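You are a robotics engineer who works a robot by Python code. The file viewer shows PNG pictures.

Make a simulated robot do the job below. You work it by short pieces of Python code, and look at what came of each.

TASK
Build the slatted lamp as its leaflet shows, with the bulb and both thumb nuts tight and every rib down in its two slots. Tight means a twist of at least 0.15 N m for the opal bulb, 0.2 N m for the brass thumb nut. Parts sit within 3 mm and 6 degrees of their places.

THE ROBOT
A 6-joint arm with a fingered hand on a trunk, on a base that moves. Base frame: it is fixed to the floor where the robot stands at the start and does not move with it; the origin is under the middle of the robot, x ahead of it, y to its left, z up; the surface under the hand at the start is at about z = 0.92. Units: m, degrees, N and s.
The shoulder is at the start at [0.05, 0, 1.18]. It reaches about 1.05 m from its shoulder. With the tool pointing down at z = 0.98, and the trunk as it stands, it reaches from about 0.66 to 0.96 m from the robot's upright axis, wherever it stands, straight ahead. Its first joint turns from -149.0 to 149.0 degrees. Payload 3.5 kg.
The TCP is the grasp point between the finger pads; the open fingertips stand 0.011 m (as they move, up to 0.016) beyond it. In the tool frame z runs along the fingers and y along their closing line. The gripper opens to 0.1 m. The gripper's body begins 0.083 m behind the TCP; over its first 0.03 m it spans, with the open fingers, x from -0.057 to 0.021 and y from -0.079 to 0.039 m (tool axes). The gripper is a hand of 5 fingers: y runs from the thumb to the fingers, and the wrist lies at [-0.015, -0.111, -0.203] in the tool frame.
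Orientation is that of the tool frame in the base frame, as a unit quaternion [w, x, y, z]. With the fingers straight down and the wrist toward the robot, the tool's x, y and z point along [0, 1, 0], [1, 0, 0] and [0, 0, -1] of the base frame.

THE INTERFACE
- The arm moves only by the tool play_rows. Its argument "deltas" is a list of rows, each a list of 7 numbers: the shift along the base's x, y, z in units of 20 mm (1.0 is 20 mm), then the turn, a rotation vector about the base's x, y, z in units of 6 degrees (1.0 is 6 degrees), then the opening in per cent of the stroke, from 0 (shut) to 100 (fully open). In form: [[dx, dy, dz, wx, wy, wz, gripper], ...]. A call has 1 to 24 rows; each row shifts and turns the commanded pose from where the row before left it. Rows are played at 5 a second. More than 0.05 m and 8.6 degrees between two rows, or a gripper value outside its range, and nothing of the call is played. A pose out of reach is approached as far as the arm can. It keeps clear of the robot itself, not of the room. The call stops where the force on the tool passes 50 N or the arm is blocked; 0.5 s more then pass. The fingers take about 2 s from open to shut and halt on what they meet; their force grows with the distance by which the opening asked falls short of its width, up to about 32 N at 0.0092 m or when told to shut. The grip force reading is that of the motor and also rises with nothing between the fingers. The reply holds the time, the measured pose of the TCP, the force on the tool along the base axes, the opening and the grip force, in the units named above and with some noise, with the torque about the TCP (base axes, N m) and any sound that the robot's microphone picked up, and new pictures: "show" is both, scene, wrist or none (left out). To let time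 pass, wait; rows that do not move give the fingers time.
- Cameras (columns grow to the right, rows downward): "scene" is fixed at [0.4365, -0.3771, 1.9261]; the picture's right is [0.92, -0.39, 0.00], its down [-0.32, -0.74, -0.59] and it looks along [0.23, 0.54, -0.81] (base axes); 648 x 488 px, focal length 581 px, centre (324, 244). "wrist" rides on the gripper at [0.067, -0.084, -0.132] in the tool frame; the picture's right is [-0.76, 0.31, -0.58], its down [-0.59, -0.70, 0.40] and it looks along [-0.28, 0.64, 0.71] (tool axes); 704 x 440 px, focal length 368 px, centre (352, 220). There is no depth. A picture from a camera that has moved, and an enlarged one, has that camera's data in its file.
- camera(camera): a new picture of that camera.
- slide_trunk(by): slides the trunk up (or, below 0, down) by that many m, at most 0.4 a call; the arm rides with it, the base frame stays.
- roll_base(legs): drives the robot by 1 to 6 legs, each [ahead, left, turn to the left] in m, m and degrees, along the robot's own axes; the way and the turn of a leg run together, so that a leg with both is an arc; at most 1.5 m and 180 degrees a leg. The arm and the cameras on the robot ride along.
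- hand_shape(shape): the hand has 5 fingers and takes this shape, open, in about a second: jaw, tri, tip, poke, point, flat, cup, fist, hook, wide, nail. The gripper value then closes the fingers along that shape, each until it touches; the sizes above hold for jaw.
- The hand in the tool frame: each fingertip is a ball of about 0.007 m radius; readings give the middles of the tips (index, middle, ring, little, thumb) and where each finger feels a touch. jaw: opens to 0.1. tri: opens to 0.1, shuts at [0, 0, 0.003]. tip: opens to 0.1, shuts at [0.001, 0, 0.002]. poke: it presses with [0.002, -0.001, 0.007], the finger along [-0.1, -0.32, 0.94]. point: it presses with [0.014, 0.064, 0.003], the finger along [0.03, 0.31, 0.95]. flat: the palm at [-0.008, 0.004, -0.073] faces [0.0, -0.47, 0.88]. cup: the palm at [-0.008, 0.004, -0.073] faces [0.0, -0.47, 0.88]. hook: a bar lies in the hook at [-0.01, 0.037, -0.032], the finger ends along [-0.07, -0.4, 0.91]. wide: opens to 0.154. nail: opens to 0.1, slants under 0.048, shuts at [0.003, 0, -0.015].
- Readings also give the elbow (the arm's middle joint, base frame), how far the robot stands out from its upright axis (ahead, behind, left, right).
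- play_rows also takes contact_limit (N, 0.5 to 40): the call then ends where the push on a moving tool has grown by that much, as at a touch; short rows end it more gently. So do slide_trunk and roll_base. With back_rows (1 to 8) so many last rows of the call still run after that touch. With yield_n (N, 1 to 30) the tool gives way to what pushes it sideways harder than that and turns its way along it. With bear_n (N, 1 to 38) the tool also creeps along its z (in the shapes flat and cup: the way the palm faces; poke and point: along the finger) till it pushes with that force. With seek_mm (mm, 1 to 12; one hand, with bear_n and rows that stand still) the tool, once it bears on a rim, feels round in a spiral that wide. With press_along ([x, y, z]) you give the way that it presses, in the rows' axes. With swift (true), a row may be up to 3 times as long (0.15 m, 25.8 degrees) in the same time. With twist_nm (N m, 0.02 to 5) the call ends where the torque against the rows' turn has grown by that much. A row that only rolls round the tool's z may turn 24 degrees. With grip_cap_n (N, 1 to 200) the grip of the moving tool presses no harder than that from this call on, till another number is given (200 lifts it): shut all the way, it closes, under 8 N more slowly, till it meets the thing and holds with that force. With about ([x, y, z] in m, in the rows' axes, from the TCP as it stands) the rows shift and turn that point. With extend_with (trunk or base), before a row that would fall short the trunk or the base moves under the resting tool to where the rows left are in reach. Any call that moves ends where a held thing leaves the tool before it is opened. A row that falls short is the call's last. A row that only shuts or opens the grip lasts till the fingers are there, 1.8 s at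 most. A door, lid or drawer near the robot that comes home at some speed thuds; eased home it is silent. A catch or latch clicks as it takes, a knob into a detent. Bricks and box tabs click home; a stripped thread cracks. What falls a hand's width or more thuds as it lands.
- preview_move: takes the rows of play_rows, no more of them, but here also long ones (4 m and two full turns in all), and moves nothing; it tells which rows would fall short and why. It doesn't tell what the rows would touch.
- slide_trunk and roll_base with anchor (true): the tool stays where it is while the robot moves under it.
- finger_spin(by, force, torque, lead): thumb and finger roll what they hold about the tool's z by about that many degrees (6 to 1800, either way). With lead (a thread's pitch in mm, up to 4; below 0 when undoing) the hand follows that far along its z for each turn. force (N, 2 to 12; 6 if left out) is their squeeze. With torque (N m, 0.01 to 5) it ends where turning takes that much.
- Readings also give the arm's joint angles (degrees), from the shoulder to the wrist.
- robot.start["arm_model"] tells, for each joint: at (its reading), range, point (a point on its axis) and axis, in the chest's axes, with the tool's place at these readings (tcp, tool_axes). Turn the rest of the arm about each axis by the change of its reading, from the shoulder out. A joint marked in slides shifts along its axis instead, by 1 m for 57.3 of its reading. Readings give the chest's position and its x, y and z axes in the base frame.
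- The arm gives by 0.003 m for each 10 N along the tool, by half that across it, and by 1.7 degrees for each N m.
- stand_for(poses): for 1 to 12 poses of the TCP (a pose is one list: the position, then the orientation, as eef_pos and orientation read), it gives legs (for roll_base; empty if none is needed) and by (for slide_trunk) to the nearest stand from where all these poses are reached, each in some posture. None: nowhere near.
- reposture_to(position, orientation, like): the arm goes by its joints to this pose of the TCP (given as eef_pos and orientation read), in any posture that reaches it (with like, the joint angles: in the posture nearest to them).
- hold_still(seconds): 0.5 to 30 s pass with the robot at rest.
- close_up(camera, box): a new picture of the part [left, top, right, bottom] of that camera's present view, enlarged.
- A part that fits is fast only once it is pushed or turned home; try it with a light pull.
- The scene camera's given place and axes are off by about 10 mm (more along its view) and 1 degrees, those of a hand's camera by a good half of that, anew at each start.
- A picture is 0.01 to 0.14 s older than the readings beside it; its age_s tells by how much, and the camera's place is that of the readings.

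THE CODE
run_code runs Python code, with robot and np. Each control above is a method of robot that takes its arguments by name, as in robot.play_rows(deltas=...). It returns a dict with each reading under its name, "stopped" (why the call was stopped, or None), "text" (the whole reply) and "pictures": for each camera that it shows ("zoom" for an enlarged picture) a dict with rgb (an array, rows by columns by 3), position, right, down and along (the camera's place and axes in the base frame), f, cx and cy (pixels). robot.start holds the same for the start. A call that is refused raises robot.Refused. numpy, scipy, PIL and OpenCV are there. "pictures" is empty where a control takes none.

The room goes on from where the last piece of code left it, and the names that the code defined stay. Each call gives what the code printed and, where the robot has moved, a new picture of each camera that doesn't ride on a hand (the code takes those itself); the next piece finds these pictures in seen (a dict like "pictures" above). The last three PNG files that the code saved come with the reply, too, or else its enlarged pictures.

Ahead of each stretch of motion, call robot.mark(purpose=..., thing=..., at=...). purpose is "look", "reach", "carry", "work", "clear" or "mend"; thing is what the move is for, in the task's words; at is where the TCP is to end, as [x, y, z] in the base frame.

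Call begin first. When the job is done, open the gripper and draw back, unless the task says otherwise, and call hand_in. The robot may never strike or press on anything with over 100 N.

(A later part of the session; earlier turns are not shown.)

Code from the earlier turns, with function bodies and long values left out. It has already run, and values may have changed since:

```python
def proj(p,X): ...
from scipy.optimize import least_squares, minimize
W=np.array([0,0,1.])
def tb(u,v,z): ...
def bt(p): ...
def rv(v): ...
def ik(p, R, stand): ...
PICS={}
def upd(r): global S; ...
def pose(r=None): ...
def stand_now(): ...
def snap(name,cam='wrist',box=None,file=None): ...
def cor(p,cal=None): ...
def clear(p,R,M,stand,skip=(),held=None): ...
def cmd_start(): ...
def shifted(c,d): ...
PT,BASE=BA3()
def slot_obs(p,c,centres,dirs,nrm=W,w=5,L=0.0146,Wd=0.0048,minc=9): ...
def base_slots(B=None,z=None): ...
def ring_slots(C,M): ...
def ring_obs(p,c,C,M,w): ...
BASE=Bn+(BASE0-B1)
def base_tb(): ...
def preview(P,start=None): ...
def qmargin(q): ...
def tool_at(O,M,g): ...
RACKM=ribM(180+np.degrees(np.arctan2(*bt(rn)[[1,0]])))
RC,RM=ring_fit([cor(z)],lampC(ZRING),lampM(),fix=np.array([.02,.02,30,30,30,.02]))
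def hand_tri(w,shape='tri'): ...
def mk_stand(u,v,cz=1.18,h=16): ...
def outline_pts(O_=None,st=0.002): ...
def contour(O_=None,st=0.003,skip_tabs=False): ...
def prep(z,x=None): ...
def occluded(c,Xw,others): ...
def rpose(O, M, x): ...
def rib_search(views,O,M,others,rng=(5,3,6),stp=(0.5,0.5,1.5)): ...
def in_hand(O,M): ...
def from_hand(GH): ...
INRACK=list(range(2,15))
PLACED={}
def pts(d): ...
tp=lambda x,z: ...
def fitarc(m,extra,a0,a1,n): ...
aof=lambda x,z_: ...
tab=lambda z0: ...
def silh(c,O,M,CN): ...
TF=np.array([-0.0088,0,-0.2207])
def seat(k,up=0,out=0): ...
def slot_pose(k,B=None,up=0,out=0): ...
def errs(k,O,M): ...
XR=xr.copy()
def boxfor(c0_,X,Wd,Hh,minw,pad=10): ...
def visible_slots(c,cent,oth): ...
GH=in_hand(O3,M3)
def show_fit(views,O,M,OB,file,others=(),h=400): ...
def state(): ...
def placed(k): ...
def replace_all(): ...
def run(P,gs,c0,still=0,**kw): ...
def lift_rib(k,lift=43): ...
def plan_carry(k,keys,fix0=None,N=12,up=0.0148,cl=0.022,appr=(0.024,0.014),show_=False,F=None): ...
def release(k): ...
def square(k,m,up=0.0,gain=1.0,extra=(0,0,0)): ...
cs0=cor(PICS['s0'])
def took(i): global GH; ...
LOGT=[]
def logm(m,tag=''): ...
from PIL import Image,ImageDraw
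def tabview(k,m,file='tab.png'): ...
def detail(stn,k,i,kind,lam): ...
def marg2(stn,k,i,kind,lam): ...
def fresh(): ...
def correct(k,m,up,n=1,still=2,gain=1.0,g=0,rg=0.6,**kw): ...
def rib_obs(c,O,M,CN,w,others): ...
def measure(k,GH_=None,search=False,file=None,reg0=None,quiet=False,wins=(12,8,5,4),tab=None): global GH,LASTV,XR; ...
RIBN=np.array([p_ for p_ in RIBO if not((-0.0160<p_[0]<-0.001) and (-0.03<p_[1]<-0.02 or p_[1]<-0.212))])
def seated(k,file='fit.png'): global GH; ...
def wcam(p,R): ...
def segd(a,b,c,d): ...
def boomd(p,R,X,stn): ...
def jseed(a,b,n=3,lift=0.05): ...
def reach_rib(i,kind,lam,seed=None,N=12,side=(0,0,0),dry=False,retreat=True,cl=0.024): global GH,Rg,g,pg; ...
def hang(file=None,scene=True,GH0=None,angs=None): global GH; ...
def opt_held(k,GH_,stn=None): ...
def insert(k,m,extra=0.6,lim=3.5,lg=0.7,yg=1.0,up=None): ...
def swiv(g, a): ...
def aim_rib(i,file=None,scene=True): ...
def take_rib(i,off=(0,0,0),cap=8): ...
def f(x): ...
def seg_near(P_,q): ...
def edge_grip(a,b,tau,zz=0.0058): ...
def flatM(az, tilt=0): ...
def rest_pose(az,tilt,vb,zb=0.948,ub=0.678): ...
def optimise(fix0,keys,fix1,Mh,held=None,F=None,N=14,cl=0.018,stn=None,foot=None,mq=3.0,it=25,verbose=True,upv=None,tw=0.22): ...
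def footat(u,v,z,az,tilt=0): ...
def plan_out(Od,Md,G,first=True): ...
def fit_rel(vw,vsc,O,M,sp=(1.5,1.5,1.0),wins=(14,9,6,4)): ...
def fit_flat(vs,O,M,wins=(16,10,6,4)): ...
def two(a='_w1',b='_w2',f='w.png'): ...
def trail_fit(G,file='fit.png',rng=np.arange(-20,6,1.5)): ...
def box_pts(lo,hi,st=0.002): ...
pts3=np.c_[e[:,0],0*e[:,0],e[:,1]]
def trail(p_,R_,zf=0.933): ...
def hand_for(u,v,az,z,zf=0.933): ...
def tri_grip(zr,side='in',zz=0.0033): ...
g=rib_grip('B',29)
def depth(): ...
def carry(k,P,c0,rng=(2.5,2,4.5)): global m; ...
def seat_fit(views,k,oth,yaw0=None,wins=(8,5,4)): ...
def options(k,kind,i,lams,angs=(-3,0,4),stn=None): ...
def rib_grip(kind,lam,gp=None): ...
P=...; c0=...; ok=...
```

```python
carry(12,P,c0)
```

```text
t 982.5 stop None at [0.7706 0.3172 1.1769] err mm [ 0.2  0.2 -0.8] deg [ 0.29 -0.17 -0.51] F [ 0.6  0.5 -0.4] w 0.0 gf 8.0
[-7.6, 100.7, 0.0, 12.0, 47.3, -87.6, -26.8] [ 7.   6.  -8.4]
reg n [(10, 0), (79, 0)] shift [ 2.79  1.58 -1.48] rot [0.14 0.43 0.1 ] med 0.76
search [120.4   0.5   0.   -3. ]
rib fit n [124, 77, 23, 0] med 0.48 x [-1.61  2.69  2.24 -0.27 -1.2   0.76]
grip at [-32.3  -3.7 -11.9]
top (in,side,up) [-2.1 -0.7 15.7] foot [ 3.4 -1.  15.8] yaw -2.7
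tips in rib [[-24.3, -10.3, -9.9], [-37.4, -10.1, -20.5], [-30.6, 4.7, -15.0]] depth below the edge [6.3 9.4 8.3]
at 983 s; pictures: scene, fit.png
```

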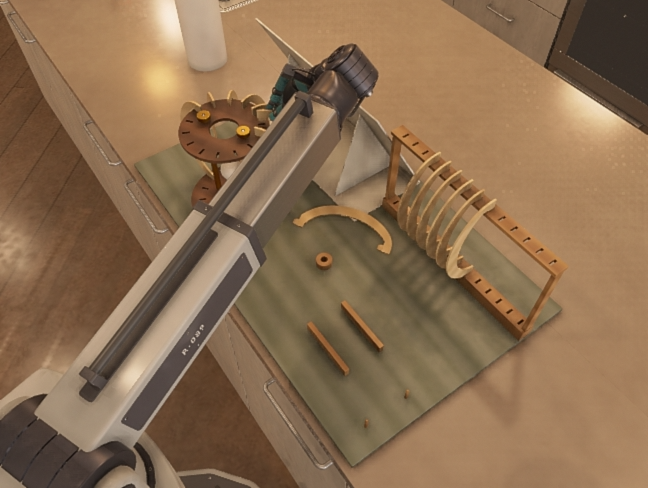

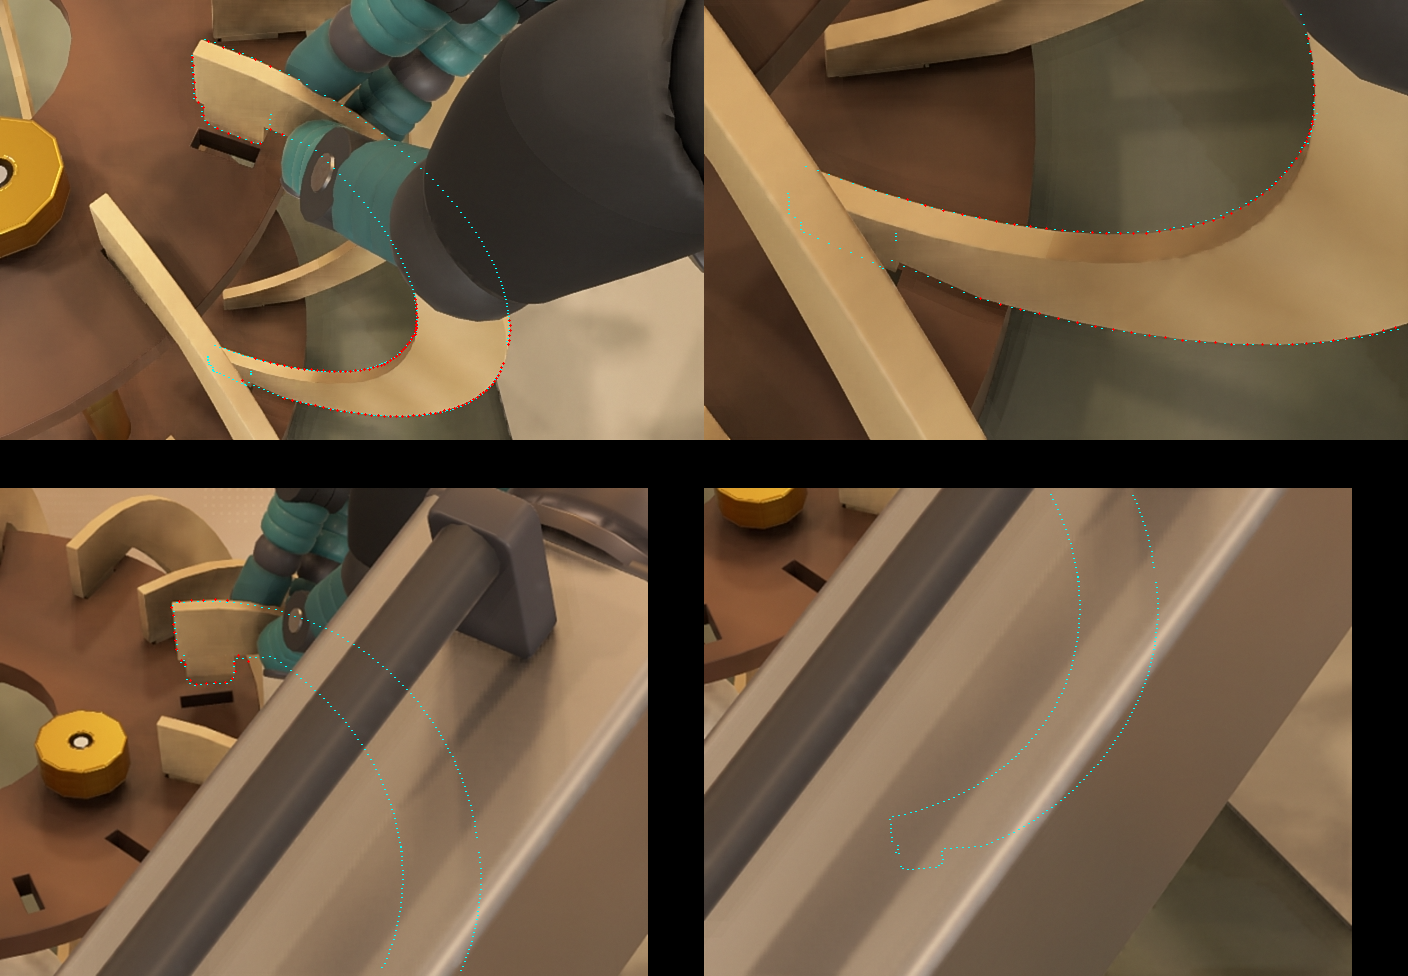

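```python
def slot_edges(z,c,w,held):
    oth=list(PLACED.values())+([held] if held else []);o1=ring_obs(z,c,RC,RM,w);o2=slot_obs(z,c,*base_slots(),w=w*0.7);out=[]
    for o,cen in ((o1,ring_slots(RC,RM)[0]),(o2,base_slots()[0])):
        if not o: out.append([]);continue
        X=np.array([a[0] for a in o]);j=np.linalg.norm(X[:,None]-cen[None],axis=2).argmin(1);near_=np.linalg.norm(X-cen[j],axis=1)<0.009
        bad=np.array([jj in [k%14 for k in PLACED] for jj in j])&near_|occluded(c,X+W*0.0003,oth)|~near_;out.append([a for a,b in zip(o,bad) if not b])
    return out
def measure(k,GH_=None,search=False,file=None,quiet=False,wins=(12,8,5,4),held=True,cn=None):
    global GH,XR,LASTV
    O,M=from_hand(GH if GH_ is None else GH_);oth=[o for j,o in PLACED.items() if j!=k]+[(PT[f'rib{i}'],RACKM) for i in INRACK];cw=cor(snap('_w'));zs=[];p,R=pose()
    bs=base_slots()[0];rs=ring_slots(RC,RM)[0];near=lambda C,X,n:C[np.argsort(np.linalg.norm(C-X,axis=1))[:n]];free=np.array([j not in PLACED for j in range(14)])
    m=visible_slots(cw,bs,oth)&free
    if m.sum()>=1: zs.append(snap('_wb',box=boxfor(cw,near(bs[m],bs[k%14],6),704,440,150,14)))
    m=visible_slots(cw,rs,oth)&free
    if m.sum()>=1:
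        zs.append(snap('_wr',box=boxfor(cw,near(rs[m],rs[k%14],2),704,440,170,22)))
        if m.sum()>2: zs.append(snap('_wr2',box=boxfor(cw,rs[m],704,440,200,22)))
    cs_=[cor(z) for z in zs];SP=np.array([1.5,1.5,1.2,0.18,0.18,0.25]);xr=np.zeros(6);mv=lambda O,M,x:(O+x[:3]/1000+(rv(x[3:])-np.eye(3))@(O-cw['position']),rv(x[3:])@M)
    def get_slots(xr,w,hp):
        OO=[]
        for z,c0_ in zip(zs,cs_):
            c=shifted(c0_,xr);kk=min(1.6,max(0.6,c['f']/1100));o1,o2=slot_edges(z,c,w*kk,hp);O_=o1+o2
            if O_: OO.append((c0_,np.array([o[0] for o in O_]),np.array([o[1] for o in O_]),np.array([o[2] for o in O_]),kk,len(o1),len(o2)))
        return OO
    rs_=lambda OO,x:[((proj(shifted(c0_,x),X)-E_)*G_).sum(1)/(0.7*kk) for c0_,X,G_,E_,kk,_,_ in OO]
    for w in (14,9,6,4):
        OO=get_slots(xr,w,mv(O,M,xr));xr=least_squares(lambda x:np.concatenate(rs_(OO,x)+[x/SP*3]),xr,loss='soft_l1').x
    O,M=mv(O,M,xr);e=outline_pts(st=0.004);Xr=O+np.c_[e[:,0],0*e[:,0],e[:,1]]@M.T;cwr=shifted(cw,xr);uv=proj(cwr,Xr);cs0=cor(PICS['s0'])
    vis=~occluded(cwr,Xr,[])&((Xr-cwr['position'])@cwr['along']>0.04)&(uv[:,0]>-30)&(uv[:,0]<734)&(uv[:,1]>-30)&(uv[:,1]<470);B=(M.T@R)[0,0]>0;zt=0.001 if B else -0.02
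    wz=[snap('_w1',box=boxfor(cwr,Xr[vis&(e[:,1]<zt)],704,440,160,18))] if (vis&(e[:,1]<-0.02)).sum()>5 else []
    if (vis&(e[:,1]<-0.19)).sum()>8: wz.append(snap('_w2',box=boxfor(cwr,Xr[vis&(e[:,1]<-0.17)],704,440,120,14)))
    views=[prep(z,xr) for z in wz];wc=[cor(z) for z in wz];vs_=~occluded(cs0,Xr,[])
    for nm,m in (('_s1',e[:,1]>-0.11),('_s2',e[:,1]<=-0.11)):
        if (vs_&m).sum()>8: views.append(prep(snap(nm,cam='scene',box=boxfor(cs0,Xr[vs_&m],648,488,96,8))))
    if search:
        (O,M),b=rib_search([v for v in views if not(v['wrist'] and v['f']>1800 and not B)],O,M,oth,**(search if isinstance(search,dict) else {}))
    CN=contour(cn);ft=np.array(S['fingertips']);mid=p+R@((ft[0]+ft[1])/4+ft[4]/2);face=abs((M.T@R)[1,1])>0.7;x=np.r_[np.zeros(6),xr];O0,M0=O,M
    def cams(x): return [dict(v,**{kk:shifted(c0_,x[6:])[kk] for kk in ('position','right','down','along')}) for v,c0_ in zip(views,wc)]+views[len(wc):]
    def ribp(x):
        O2,M2=rpose(O0,M0,x[:6]);return mv(O2,M2,x[6:]-xr)
    for w in wins:
        OB=[rib_obs(c,*ribp(x),CN,w,oth) for c in cams(x)];OO=get_slots(x[6:],4,ribp(x))
        def f(x):
            O2,M2=ribp(x);r_=[((proj(c,O2+X@M2.T)-E)*G).sum(1)/(0.8 if c['wrist'] else 0.7) for c,(X,G,E,_) in zip(cams(x),OB)]+rs_(OO,x[6:])
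            r_=np.concatenate(r_);r_=np.sign(r_)*np.sqrt(2.25*np.log1p(r_**2/2.25)) if w<7 else np.sign(r_)*np.sqrt(4.5*(np.sqrt(1+r_**2/2.25)-1))
            return np.r_[r_,x[:6]/np.array([1.2,1.0,1.2,4,3,6])*3,x[6:]/SP*3,[(mv(mid,M2,x[6:])[0]-O2)@M2[:,1]/0.0006*4 if held else 0]]
        s=least_squares(f,x);x=s.x
    O,M=ribp(x);XR=xr=x[6:];views=cams(x);LASTV=(views,O,M,OB);pr,Rr=mv(p,R,xr);GH=(M.T@(pr-O),M.T@Rr)
    if not quiet: print('slots',[(o[5],o[6]) for o in OO],'shift',bt(xr[:3]).round(1),'rot',bt(xr[3:]).round(2),'| rib n',[len(o[0]) for o in OB],'med',np.median(abs(s.fun)).round(2),'grip',(GH[0]*1000).round(1))
    if file: show_fit(views,O,M,OB,file,h=400)
    return (O,M)+errs(k,O,M)+(pr,)
GH=(np.array([-0.0335,-0.0005,-0.0099]),GH[1])
m=measure(12,search=dict(rng=(1.5,1.5,3)),file='fit.png');m=measure(12,wins=(6,4));depth();tabview(12,m)
```

```text
slots [(11, 0), (70, 0)] shift [2.  1.5 1.1] rot [-0.01 -0.08  0.21] | rib n [126, 78, 23, 0] med 0.55 grip [-33.2  -1.7  -8.7]
top (in,side,up) [-2.1 -2.5 14.5] foot [-0.8 -2.1 14.5] yaw -2.7
slots [(11, 0), (73, 0)] shift [2.1 1.5 1.2] rot [-0.02 -0.09  0.21] | rib n [124, 77, 24, 0] med 0.53 grip [-33.2  -1.7  -8.6]
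top (in,side,up) [-2.2 -2.5 14.5] foot [-0.9 -2.1 14.5] yaw -2.7
tips in rib [[-25.2, -8.3, -6.4], [-38.2, -8.1, -17.1], [-31.5, 6.8, -11.6]] depth below the edge [2.7 6.2 4.9]
at 983 s; pictures: fit.png, tab.png
```

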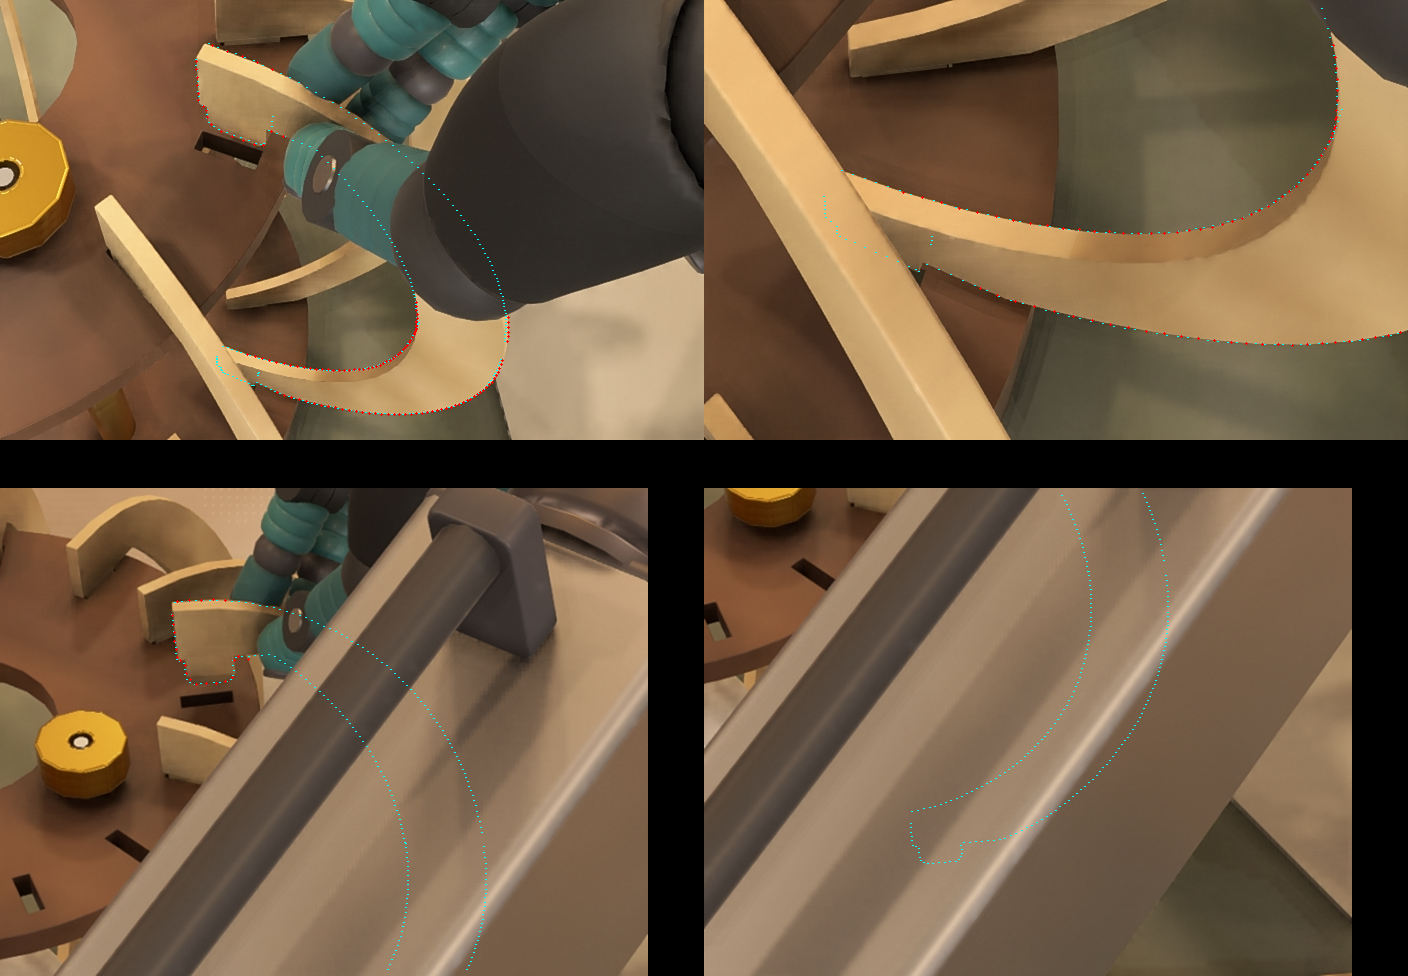

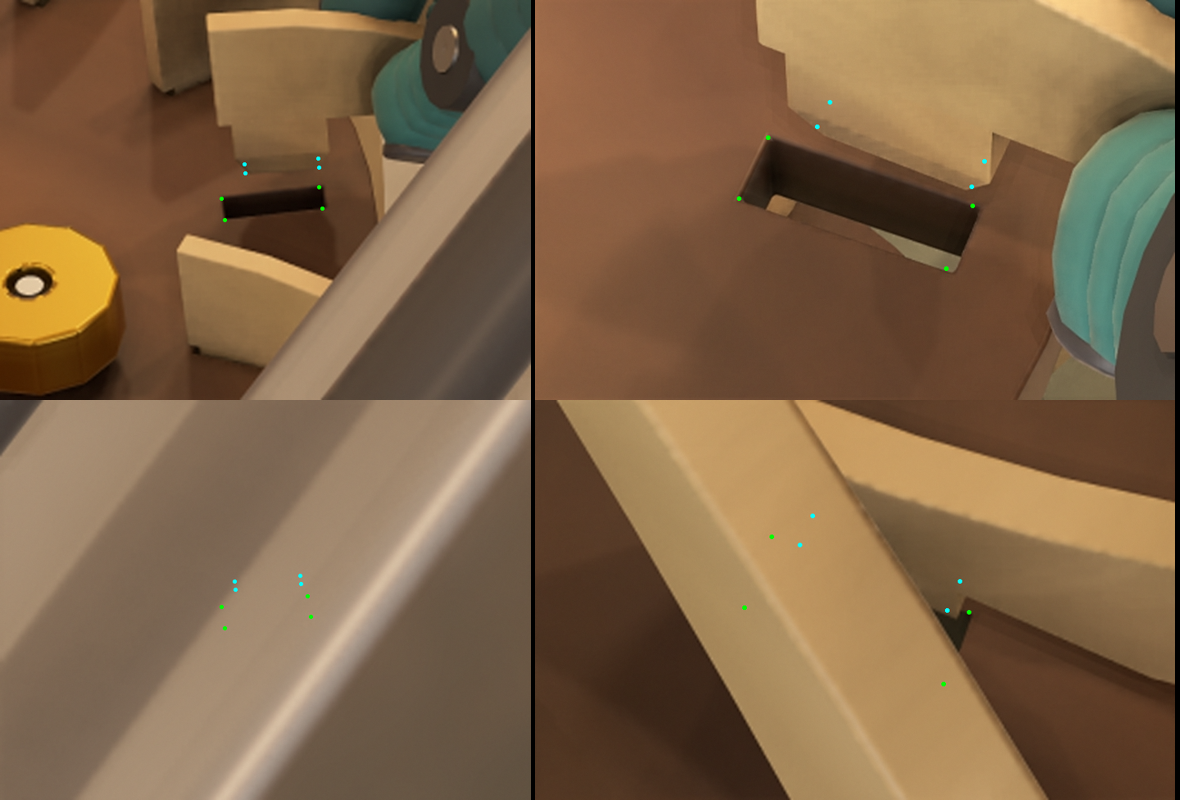

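```python
correct(12,m,0.0113,n=2)
m=measure(12,wins=(9,6,4));logm(m,'c1');print((bt(LOGT[-1]['p']-LOGT[-1]['cmd'])*1000).round(1));tabview(12,m)
```

```text
moved [-2.6 -0.2 -3.3] [-0.05 -0.4   2.66]  gf 7.9 t 983.4
slots [(8, 0), (70, 0)] shift [ 1.3  0.3 -0.3] rot [-0.04 -0.07  0.21] | rib n [120, 74, 20, 0] med 0.52 grip [-32.1  -0.9  -9.6]
top (in,side,up) [-1.   0.8 11.3] foot [-1.4  1.8 11.3] yaw 0.2
[ 0.1  0.1 -0.3]
at 983 s; pictures: scene, tab.png
```

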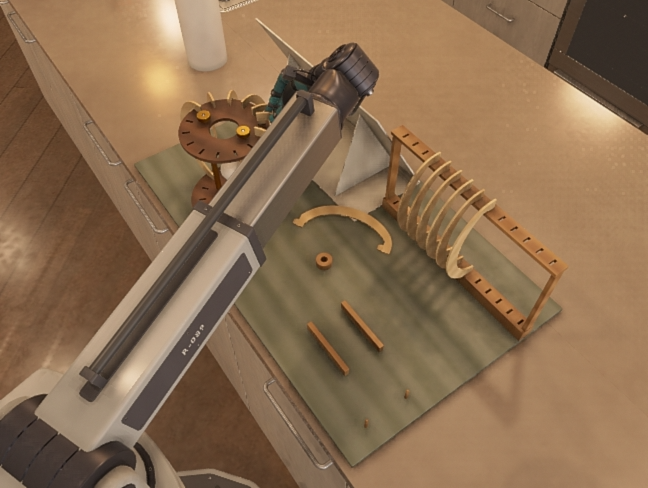

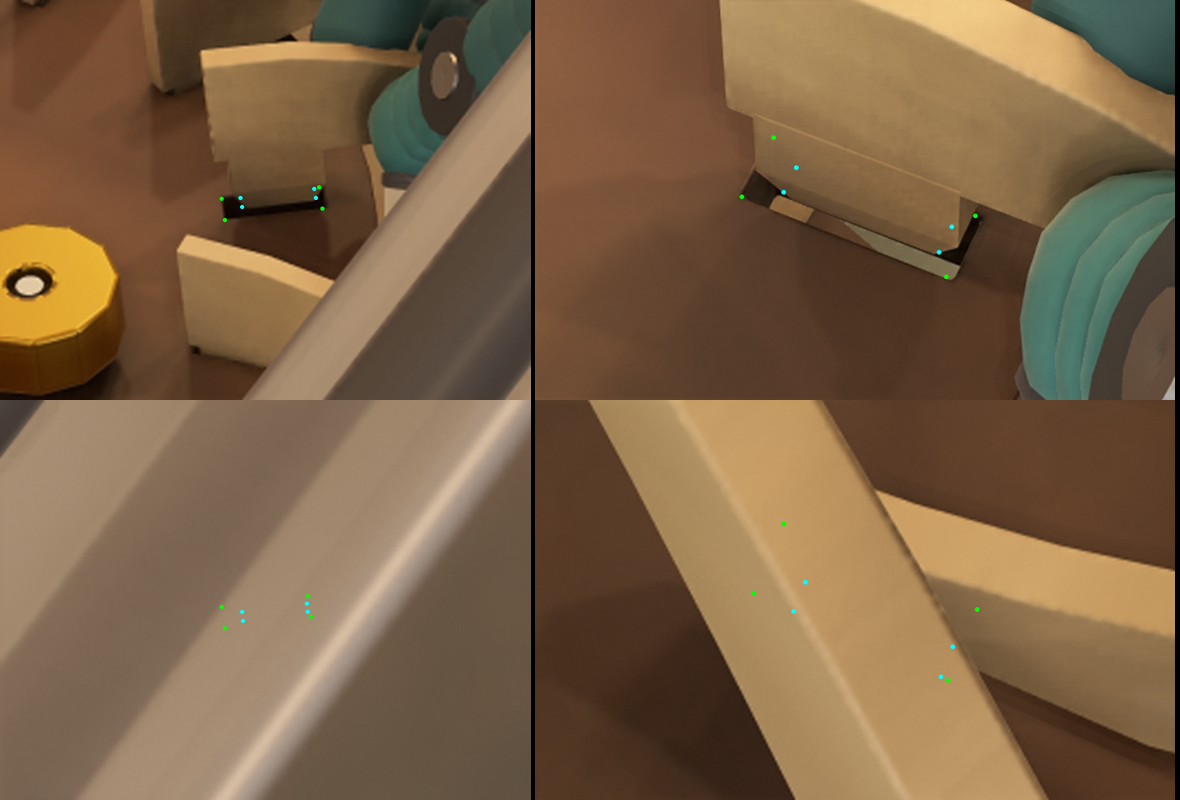

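```python
correct(12,m,0.0108,gain=0.8)
m=measure(12,wins=(9,6,4),file='fit.png');logm(m,'c2');print((bt(LOGT[-1]['p']-LOGT[-1]['cmd'])*1000).round(1));tabview(12,m)
```

```text
moved [-0.4  0.8 -0.5] [ 0.25 -0.01 -0.19]  gf 7.9 t 984.1
slots [(8, 0), (70, 0)] shift [ 1.1  0.7 -0.6] rot [-0.01 -0.07  0.3 ] | rib n [125, 75, 20, 0] med 0.51 grip [-32.1  -0.8 -10.8]
top (in,side,up) [-0.7  0.6 11.2] foot [ 0.1  1.1 11.2] yaw 0.2
[ 0.8 -0.9 -0.8]
at 984 s; pictures: scene, fit.png, tab.png
```

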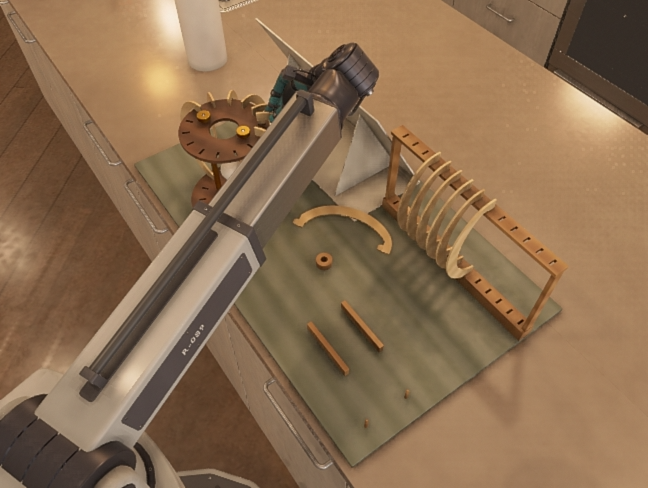

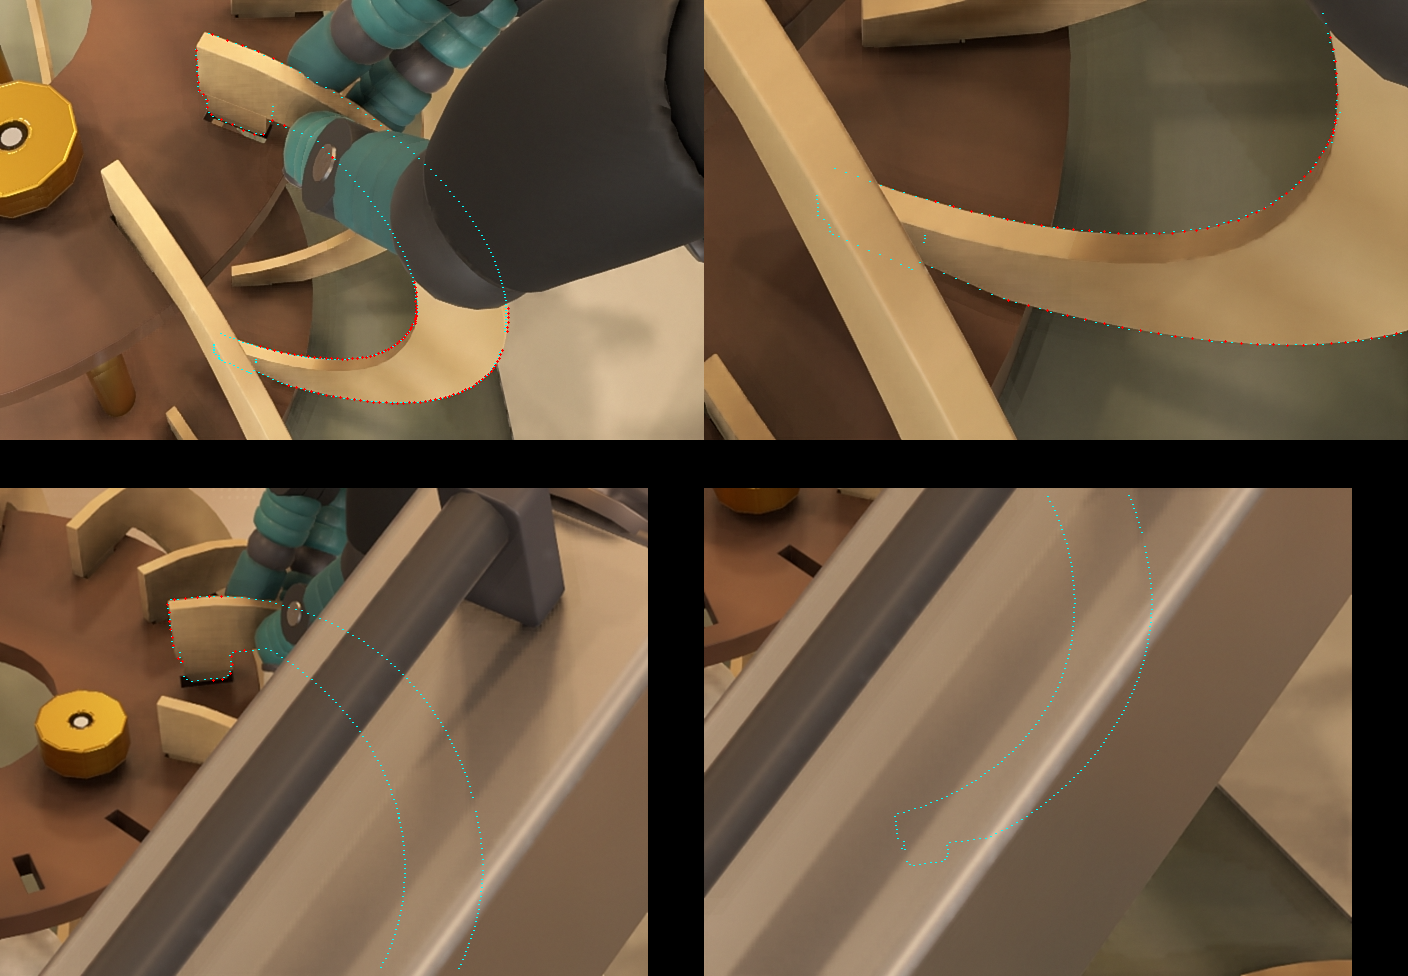

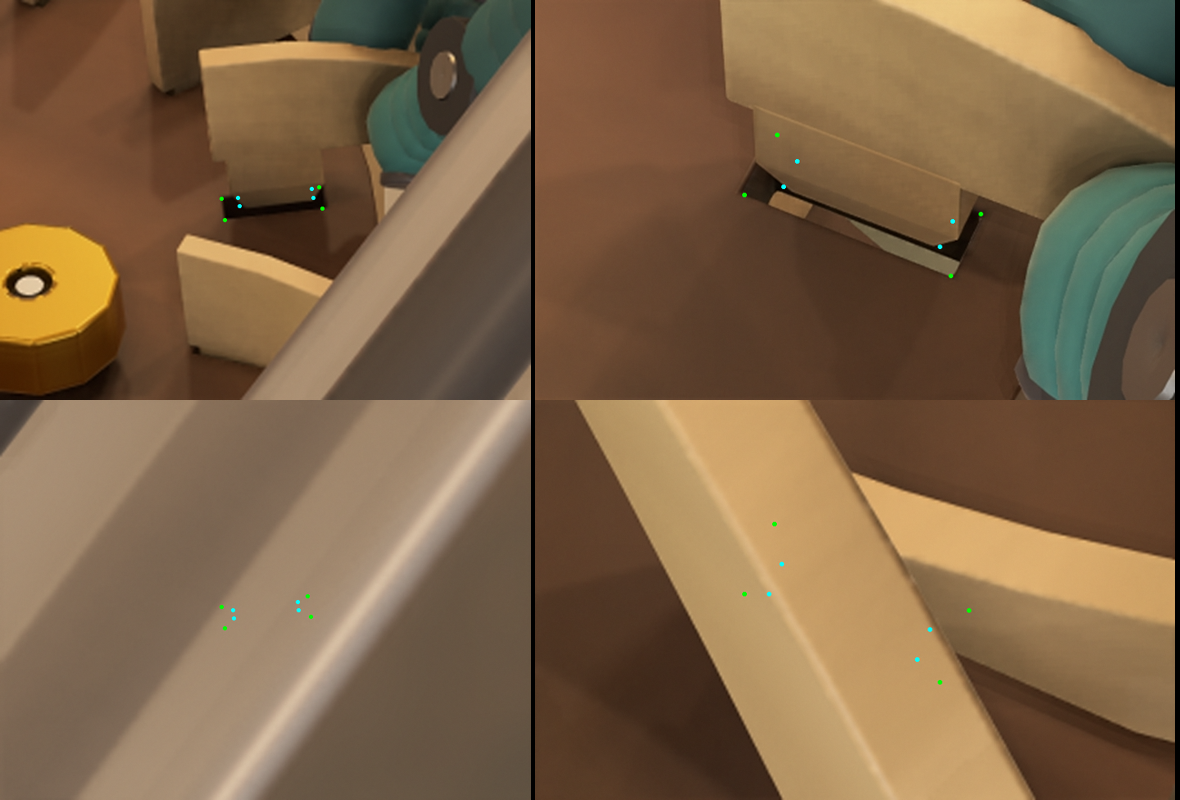

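```python
def seated(k,file='fit.png'):
    global GH
    import io,contextlib
    with contextlib.redirect_stdout(io.StringIO()): mm=measure(k,GH_=in_hand(*seat(k)),quiet=True,wins=(8,5,4),held=False,cn=RIBN)
    views=LASTV[0];O,M,OB,x=seat_fit(views,k,[o for j,o in PLACED.items() if j!=k]);show_fit(views,O,M,OB,file)
    cw=cor(PICS['_w']);p,R=pose();pr=p+XR[:3]/1000+(rv(XR[3:])-np.eye(3))@(p-cw['position']);GH=(M.T@(pr-O),M.T@rv(XR[3:])@R)
    print('tips in rib frame',((GH[0]+np.array(S['fingertips'])[[0,1,4]]@GH[1].T)*1000).round(1).tolist());return x
def finish(k,m,**kw):
    z0=pose()[0][2];up=m[2][2];r=insert(k,m,**kw);went=(z0-pose()[0][2])*1000
    if went>up-2.2: release(k);x=seated(k);placed(k);return x
    print('NOT IN')
x=finish(12,m,extra=1.0,lg=0.9)
```

```text
insert 13.0 went 11.3 stopped in row 7:  F [-0.5 -0.8  0.3] gf 8.2 t 986.1 []
open [ 14.1  13.7 -14.9]
seat k=12: yaw 1.2 up 0.6 in -0.6 side 0.0 tilt -0.03 -0.16 inliers 147/172
tips in rib frame [[-22.1, -14.3, -9.4], [-36.6, -14.5, -18.9], [-29.7, 14.4, -12.9]]
at 988 s; pictures: scene, fit.png
```

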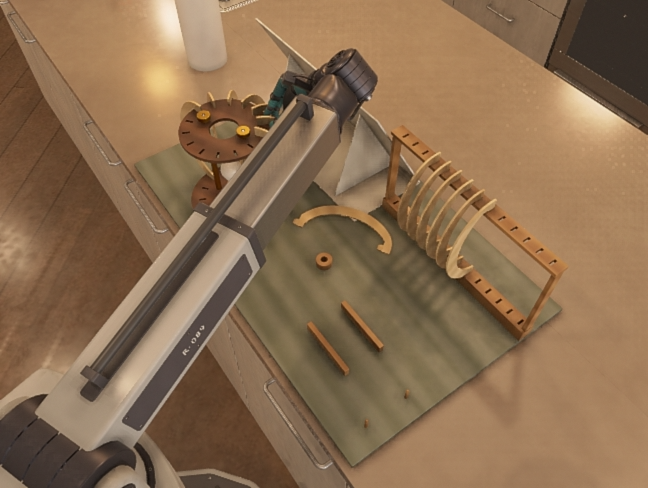

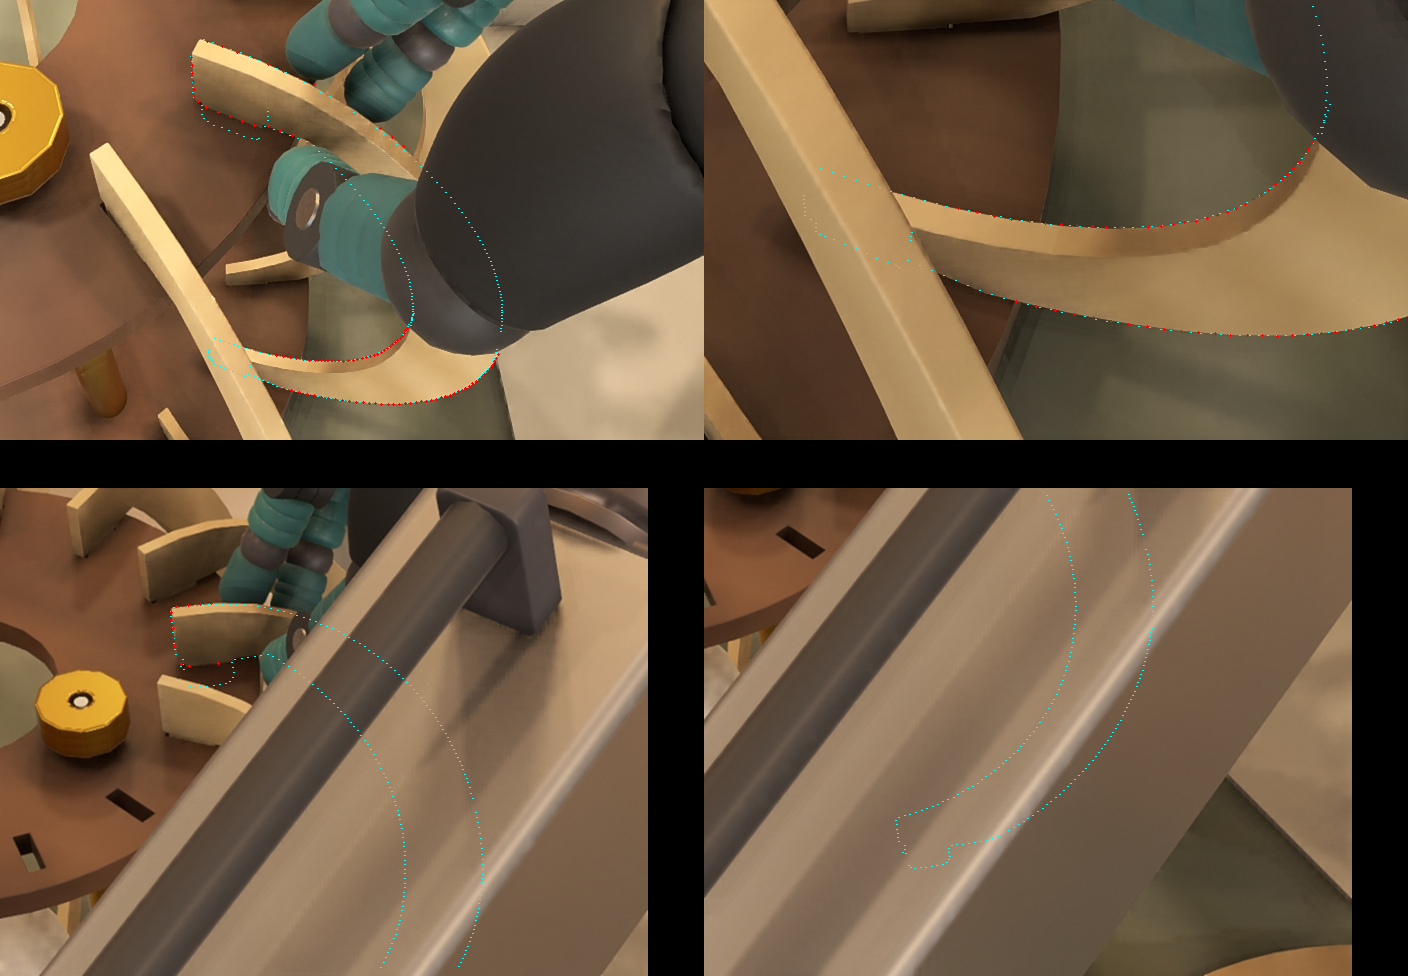

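```python
for v in (-0.124,-0.2,-0.26):
    s_=mk_stand(0.165,v,1.209);print('v',v)
    for k,kind,i in ((4,'A',4),(5,'A',5),(6,'A',6),(10,'B',9),(9,'B',8),(8,'B',7),(8,'A',7),(9,'A',8)):
        print('  ',k,kind,' '.join(f'{lam}:{np.round(marg2(s_,k,i,kind,lam)).astype(int).tolist()}' for lam in (10,20,25,30,34)))
```

```text
v -0.124
   4 A 10:[-5, 27] 20:[5, 29] 25:[11, 30] 30:[17, 32] 34:[22, 33]
   5 A 10:[-6, 15] 20:[4, 13] 25:[10, 12] 30:[17, 12] 34:[22, 11]
   6 A 10:[-6, 11] 20:[4, 4] 25:[10, 1] 30:[16, -1] 34:[22, -4]
   10 B 10:[14, 9] 20:[21, 5] 25:[25, 3] 30:[29, 2] 34:[32, 0]
   9 B 10:[12, 6] 20:[20, -3] 25:[24, -6] 30:[28, -10] 34:[31, -13]
   8 B 10:[11, 13] 20:[19, 3] 25:[23, -1] 30:[26, -5] 34:[29, -9]
   8 A 10:[-7, -12] 20:[4, 0] 25:[10, 8] 30:[16, 9] 34:[21, 6]
   9 A 10:[-8, -8] 20:[4, -3] 25:[10, -1] 30:[16, 1] 34:[21, 3]
v -0.2
   4 A 10:[-4, 32] 20:[7, 29] 25:[12, 28] 30:[17, 26] 34:[22, 25]
   5 A 10:[-5, 29] 20:[6, 28] 25:[11, 27] 30:[17, 27] 34:[22, 26]
   6 A 10:[-5, 23] 20:[5, 17] 25:[11, 15] 30:[17, 12] 34:[22, 10]
   10 B 10:[10, 20] 20:[18, 15] 25:[22, 13] 30:[25, 11] 34:[28, 9]
   9 B 10:[9, 18] 20:[16, 10] 25:[20, 6] 30:[24, 2] 34:[27, -1]
   8 B 10:[8, 15] 20:[15, 17] 25:[19, 13] 30:[22, 9] 34:[25, 6]
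   8 A 10:[-5, -9] 20:[5, 2] 25:[11, 8] 30:[17, 16] 34:[22, 15]
   9 A 10:[-6, -4] 20:[4, 1] 25:[10, 4] 30:[17, 6] 34:[22, 8]
v -0.26
   4 A 10:[-1, 20] 20:[7, 17] 25:[13, 15] 30:[19, 14] 34:[23, 13]
   5 A 10:[-2, 32] 20:[7, 33] 25:[13, 33] 30:[18, 34] 34:[22, 34]
   6 A 10:[-4, 31] 20:[7, 28] 25:[12, 26] 30:[17, 24] 34:[22, 22]
   10 B 10:[8, 30] 20:[15, 24] 25:[19, 22] 30:[22, 19] 34:[25, 18]
   9 B 10:[7, 29] 20:[14, 20] 25:[17, 16] 30:[21, 12] 34:[24, 9]
   8 B 10:[6, 14] 20:[13, 22] 25:[16, 25] 30:[20, 21] 34:[22, 17]
   8 A 10:[-5, -8] 20:[6, 4] 25:[11, 9] 30:[17, 17] 34:[22, 23]
   9 A 10:[-5, -1] 20:[6, 4] 25:[11, 7] 30:[17, 10] 34:[22, 12]
at 988 s; pictures: none, as the robot has not moved
```

```python
import inspect
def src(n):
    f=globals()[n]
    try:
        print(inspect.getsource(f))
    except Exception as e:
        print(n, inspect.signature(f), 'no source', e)
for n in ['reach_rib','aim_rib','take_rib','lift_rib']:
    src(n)
```

```text
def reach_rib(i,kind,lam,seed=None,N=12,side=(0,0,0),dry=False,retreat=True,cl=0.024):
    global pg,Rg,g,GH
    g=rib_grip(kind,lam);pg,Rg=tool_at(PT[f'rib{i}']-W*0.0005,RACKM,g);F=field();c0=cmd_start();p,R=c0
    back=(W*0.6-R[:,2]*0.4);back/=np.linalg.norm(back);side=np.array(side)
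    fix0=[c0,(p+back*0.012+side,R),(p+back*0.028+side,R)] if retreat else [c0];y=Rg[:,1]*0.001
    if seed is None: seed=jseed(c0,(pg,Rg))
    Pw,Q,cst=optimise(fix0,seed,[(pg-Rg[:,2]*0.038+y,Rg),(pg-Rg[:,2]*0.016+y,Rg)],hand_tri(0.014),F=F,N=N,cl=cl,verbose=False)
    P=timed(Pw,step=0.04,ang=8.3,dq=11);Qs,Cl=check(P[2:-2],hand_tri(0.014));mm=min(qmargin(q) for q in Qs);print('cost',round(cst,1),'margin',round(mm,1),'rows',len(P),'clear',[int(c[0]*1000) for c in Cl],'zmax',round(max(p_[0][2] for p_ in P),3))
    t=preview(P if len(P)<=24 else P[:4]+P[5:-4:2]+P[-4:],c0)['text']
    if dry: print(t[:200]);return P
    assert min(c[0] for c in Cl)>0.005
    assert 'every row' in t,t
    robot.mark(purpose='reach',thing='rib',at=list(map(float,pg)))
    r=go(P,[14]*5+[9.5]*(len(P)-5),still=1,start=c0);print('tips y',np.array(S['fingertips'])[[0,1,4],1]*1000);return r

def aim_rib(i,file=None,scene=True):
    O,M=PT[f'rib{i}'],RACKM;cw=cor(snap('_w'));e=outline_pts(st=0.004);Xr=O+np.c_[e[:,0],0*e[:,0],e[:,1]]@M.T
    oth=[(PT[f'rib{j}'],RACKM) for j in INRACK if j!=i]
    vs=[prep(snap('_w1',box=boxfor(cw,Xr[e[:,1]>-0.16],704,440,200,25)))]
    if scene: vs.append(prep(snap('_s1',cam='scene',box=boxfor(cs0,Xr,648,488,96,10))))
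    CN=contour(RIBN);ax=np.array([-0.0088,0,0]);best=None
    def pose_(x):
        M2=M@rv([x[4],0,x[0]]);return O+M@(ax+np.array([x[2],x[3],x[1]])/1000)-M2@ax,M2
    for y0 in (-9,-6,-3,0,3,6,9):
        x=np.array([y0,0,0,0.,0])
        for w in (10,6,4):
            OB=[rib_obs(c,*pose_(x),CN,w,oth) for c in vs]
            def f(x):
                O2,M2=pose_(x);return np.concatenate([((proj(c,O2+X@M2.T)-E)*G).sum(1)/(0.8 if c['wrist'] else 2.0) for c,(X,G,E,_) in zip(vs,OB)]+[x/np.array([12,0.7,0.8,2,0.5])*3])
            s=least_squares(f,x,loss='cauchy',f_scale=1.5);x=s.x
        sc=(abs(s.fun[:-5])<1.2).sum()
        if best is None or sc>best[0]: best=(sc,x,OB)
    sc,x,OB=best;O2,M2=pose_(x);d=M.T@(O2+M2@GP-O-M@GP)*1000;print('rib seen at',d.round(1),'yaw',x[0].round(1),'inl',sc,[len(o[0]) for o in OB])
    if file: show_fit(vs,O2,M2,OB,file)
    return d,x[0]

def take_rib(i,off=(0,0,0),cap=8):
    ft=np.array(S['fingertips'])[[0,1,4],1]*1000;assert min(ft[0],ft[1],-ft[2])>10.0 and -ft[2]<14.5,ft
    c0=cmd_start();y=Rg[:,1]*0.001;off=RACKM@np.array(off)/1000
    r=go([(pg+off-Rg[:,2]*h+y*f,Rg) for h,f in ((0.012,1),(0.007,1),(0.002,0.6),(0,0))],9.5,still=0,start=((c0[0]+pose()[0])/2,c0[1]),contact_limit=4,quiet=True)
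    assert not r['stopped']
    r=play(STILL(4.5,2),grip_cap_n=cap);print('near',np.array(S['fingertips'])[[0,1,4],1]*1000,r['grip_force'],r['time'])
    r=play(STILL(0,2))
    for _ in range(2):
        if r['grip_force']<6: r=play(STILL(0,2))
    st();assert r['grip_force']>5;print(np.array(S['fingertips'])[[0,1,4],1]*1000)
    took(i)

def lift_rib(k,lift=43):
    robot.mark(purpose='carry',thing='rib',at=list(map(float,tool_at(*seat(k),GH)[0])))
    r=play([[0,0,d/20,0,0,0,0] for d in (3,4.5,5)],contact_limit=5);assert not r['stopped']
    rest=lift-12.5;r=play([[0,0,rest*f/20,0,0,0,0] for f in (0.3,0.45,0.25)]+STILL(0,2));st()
at 988 s; pictures: none, as the robot has not moved
```

```python
a=snap('_s',cam='scene');b=snap('_w')
im=Image.new('RGB',(648+704,488));im.paste(Image.fromarray(np.asarray(a['rgb'])),(0,0));im.paste(Image.fromarray(np.asarray(b['rgb'])),(648,0));im.save('now.png')
z=snap('_z',cam='scene',box=[200,100,520,340]);Image.fromarray(np.asarray(z['rgb'])).save('z.png')
print(bt(pose()[0]),base_tb(),bt(BASE[:3]) if 0 else BASE)
for i in INRACK: print(i,bt(PT[f'rib{i}']))
```

```text
[0.7671 0.3176 1.1621] [ 0.1647 -0.1232 15.8   ] [681.5721 358.7991 961.3197  73.0114  26.2026]
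4 [0.9655 0.0564 1.1729]
5 [0.9659 0.0285 1.1729]
6 [0.966  0.0002 1.1729]
7 [ 0.9663 -0.0276  1.1729]
8 [ 0.9666 -0.0555  1.1729]
9 [ 0.9668 -0.0835  1.1729]
at 988 s; pictures: now.png, z.png
```

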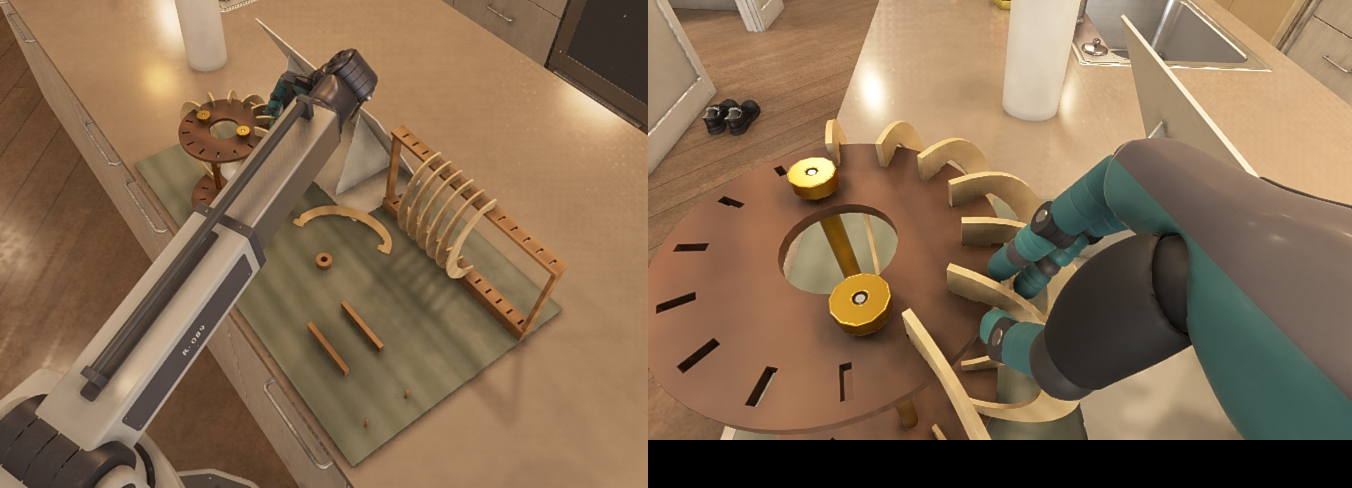

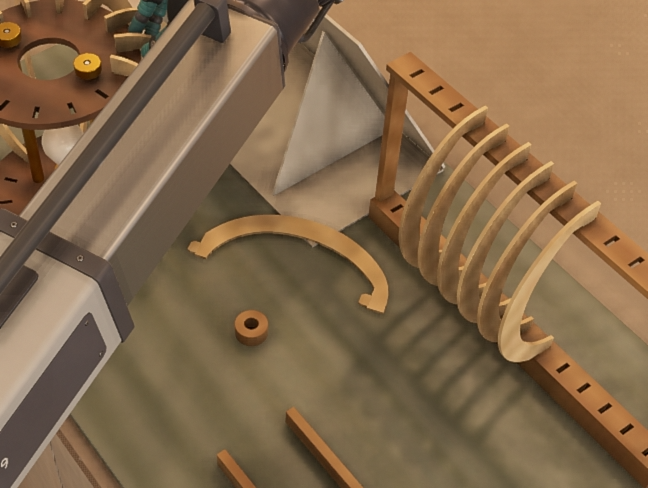

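```python
stn=mk_stand(0.165,-0.26,1.209,16)
for k,i in ((4,4),(5,5),(6,6)): options(k,'A',i,(20,25,30),stn=stn)
print('here')
for k,i in ((4,4),(5,5),(6,6)): options(k,'A',i,(20,25,30))
```

```text
4 A 20 pick 7.0 [-3: m 16.5 wV100% s154 c4L3] [0: m 16.9 wV100% s151 c4L3] [4: m 17.3 wV100% s147 c4L3]
4 A 25 pick 12.9 [-3: m 15.0 wV100% s163 c5L3] [0: m 15.3 wV100% s160 c5L3] [4: m 15.7 wV100% s156 c5L3]
4 A 30 pick 18.8 [-3: m 13.5 wV100% s172 c6L3] [0: m 13.8 wV100% s169 c6L3] [4: m 14.1 wV100% s166 c6L3]
5 A 20 pick 6.9 [-3: m 32.8 wV100% s129 c29nutB] [0: m 32.7 wV100% s125 c30nutB] [4: m 32.5 wV100% s121 c32nutB]
5 A 25 pick 12.8 [-3: m 33.4 wV100% s140 c30nutB] [0: m 33.2 wV100% s137 c31nutB] [4: m 32.9 wV100% s132 c33nutB]
5 A 30 pick 18.2 [-3: m 34.1 wV100% s151 c32nutB] [0: m 33.8 wV100% s148 c33nutB] [4: m 33.5 wV100% s143 c34nutB]
6 A 20 pick 6.7 [-3: m 27.5 wV100% s 88 c47nutB] [0: m 28.3 wV100% s 86 c48nutB] [4: m 29.6 wV100% s 82 c50nutB]
6 A 25 pick 12.2 [-3: m 25.1 wV100% s 99 c48nutB] [0: m 25.9 wV100% s 96 c49nutB] [4: m 27.2 wV100% s 92 c51nutB]
6 A 30 pick 17.5 [-3: m 22.7 wV100% s108 c50nutB] [0: m 23.6 wV100% s106 c51nutB] [4: m 24.8 wV100% s102 c52nutB]
here
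4 A 20 pick 4.9 [-3: m 28.8 wV100% s176 c4L3] [0: m 28.6 wV100% s173 c4L3] [4: m 28.4 wV100% s169 c4L3]
4 A 25 pick 10.7 [-3: m 30.0 wV100% s185 c5L3] [0: m 29.8 wV100% s182 c5L3] [4: m 29.6 wV100% s178 c5L3]
4 A 30 pick 16.9 [-3: m 31.2 wV100% s193 c6L3] [0: m 31.0 wV100% s191 c6L3] [4: m 30.8 wV100% s187 c6L3]
5 A 20 pick 4.4 [-3: m 12.3 wV100% s149 c29nutB] [0: m 12.7 wV100% s146 c30nutB] [4: m 13.4 wV100% s142 c32nutB]
5 A 25 pick 10.5 [-3: m 11.4 wV100% s160 c30nutB] [0: m 11.8 wV100% s157 c31nutB] [4: m 12.5 wV100% s153 c33nutB]
5 A 30 pick 16.7 [-3: m 10.6 wV100% s170 c32nutB] [0: m 11.0 wV100% s167 c33nutB] [4: m 11.7 wV100% s163 c34nutB]
6 A 20 pick 4.2 [-3: m  2.9 wV100% s110 c47nutB] [0: m  3.9 wV100% s107 c48nutB] [4: m  5.4 wV100% s105 c50nutB]
6 A 25 pick 10.2 [-3: m -0.1 wV100% s118 c48nutB] [0: m  1.0 wV100% s116 c49nutB] [4: m  2.4 wV100% s113 c51nutB]
6 A 30 pick 16.4 [-3: m -3.0 wV100% s127 c50nutB] [0: m -2.0 wV100% s124 c51nutB] [4: m -0.5 wV100% s122 c52nutB]
at 988 s; pictures: none, as the robot has not moved
```

```python
c0=cmd_start();p,R=c0
back=(W*0.6-R[:,2]*0.4);back/=np.linalg.norm(back);print(bt(back))
P=[(p+back*d,R) for d in (0.004,0.013,0.026,0.04,0.052,0.058)]
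for P_ in P: print(clear(*P_,hand_tri(0.014),stand_now()),qmargin(ik(*P_,stand_now())[0]).round(1))
b0=base_tb()
for f in np.linspace(0,1,6):
    dv=(-0.26-b0[1])*f;print(round(dv,3),clear(P[-1][0]+tb(0,dv,0),R,hand_tri(0.014),mk_stand(0.165,b0[1]+dv,1.209,16)))
print(preview(P,c0)['text'][:200])
```

```text
[ 0.2067 -0.0887  0.9744]
(0.0041, 'L12', 'f02') 26.2
(0.0058, 'L12', 'f12') 25.6
(0.014, 'L12', 'f12') 24.8
(0.026, 'L12', 'f12') 24.0
(0.037, 'L12', 'f12') 23.3
(0.0427, 'L12', 'f12') 22.9
-0.0 (0.0427, 'L12', 'f12')
-0.027 (0.0472, 'L12', 'f12')
-0.055 (0.0586, 'L11', 'f12')
-0.082 (0.0643, 'leaflet', 'f30')
-0.109 (0.0646, 'leaflet', 'f30')
-0.137 (0.0668, 'leaflet', 'f30')
every row is in reach
fingertips at the last pose, as now bent (base frame): [[0.69, 0.486, 1.22], [0.704, 0.484, 1.211], [0.735, 0.446, 1.241], [0.746, 0.445, 1.242], [0.692, 0.456, 1.216]]
at 988 s; pictures: scene
```

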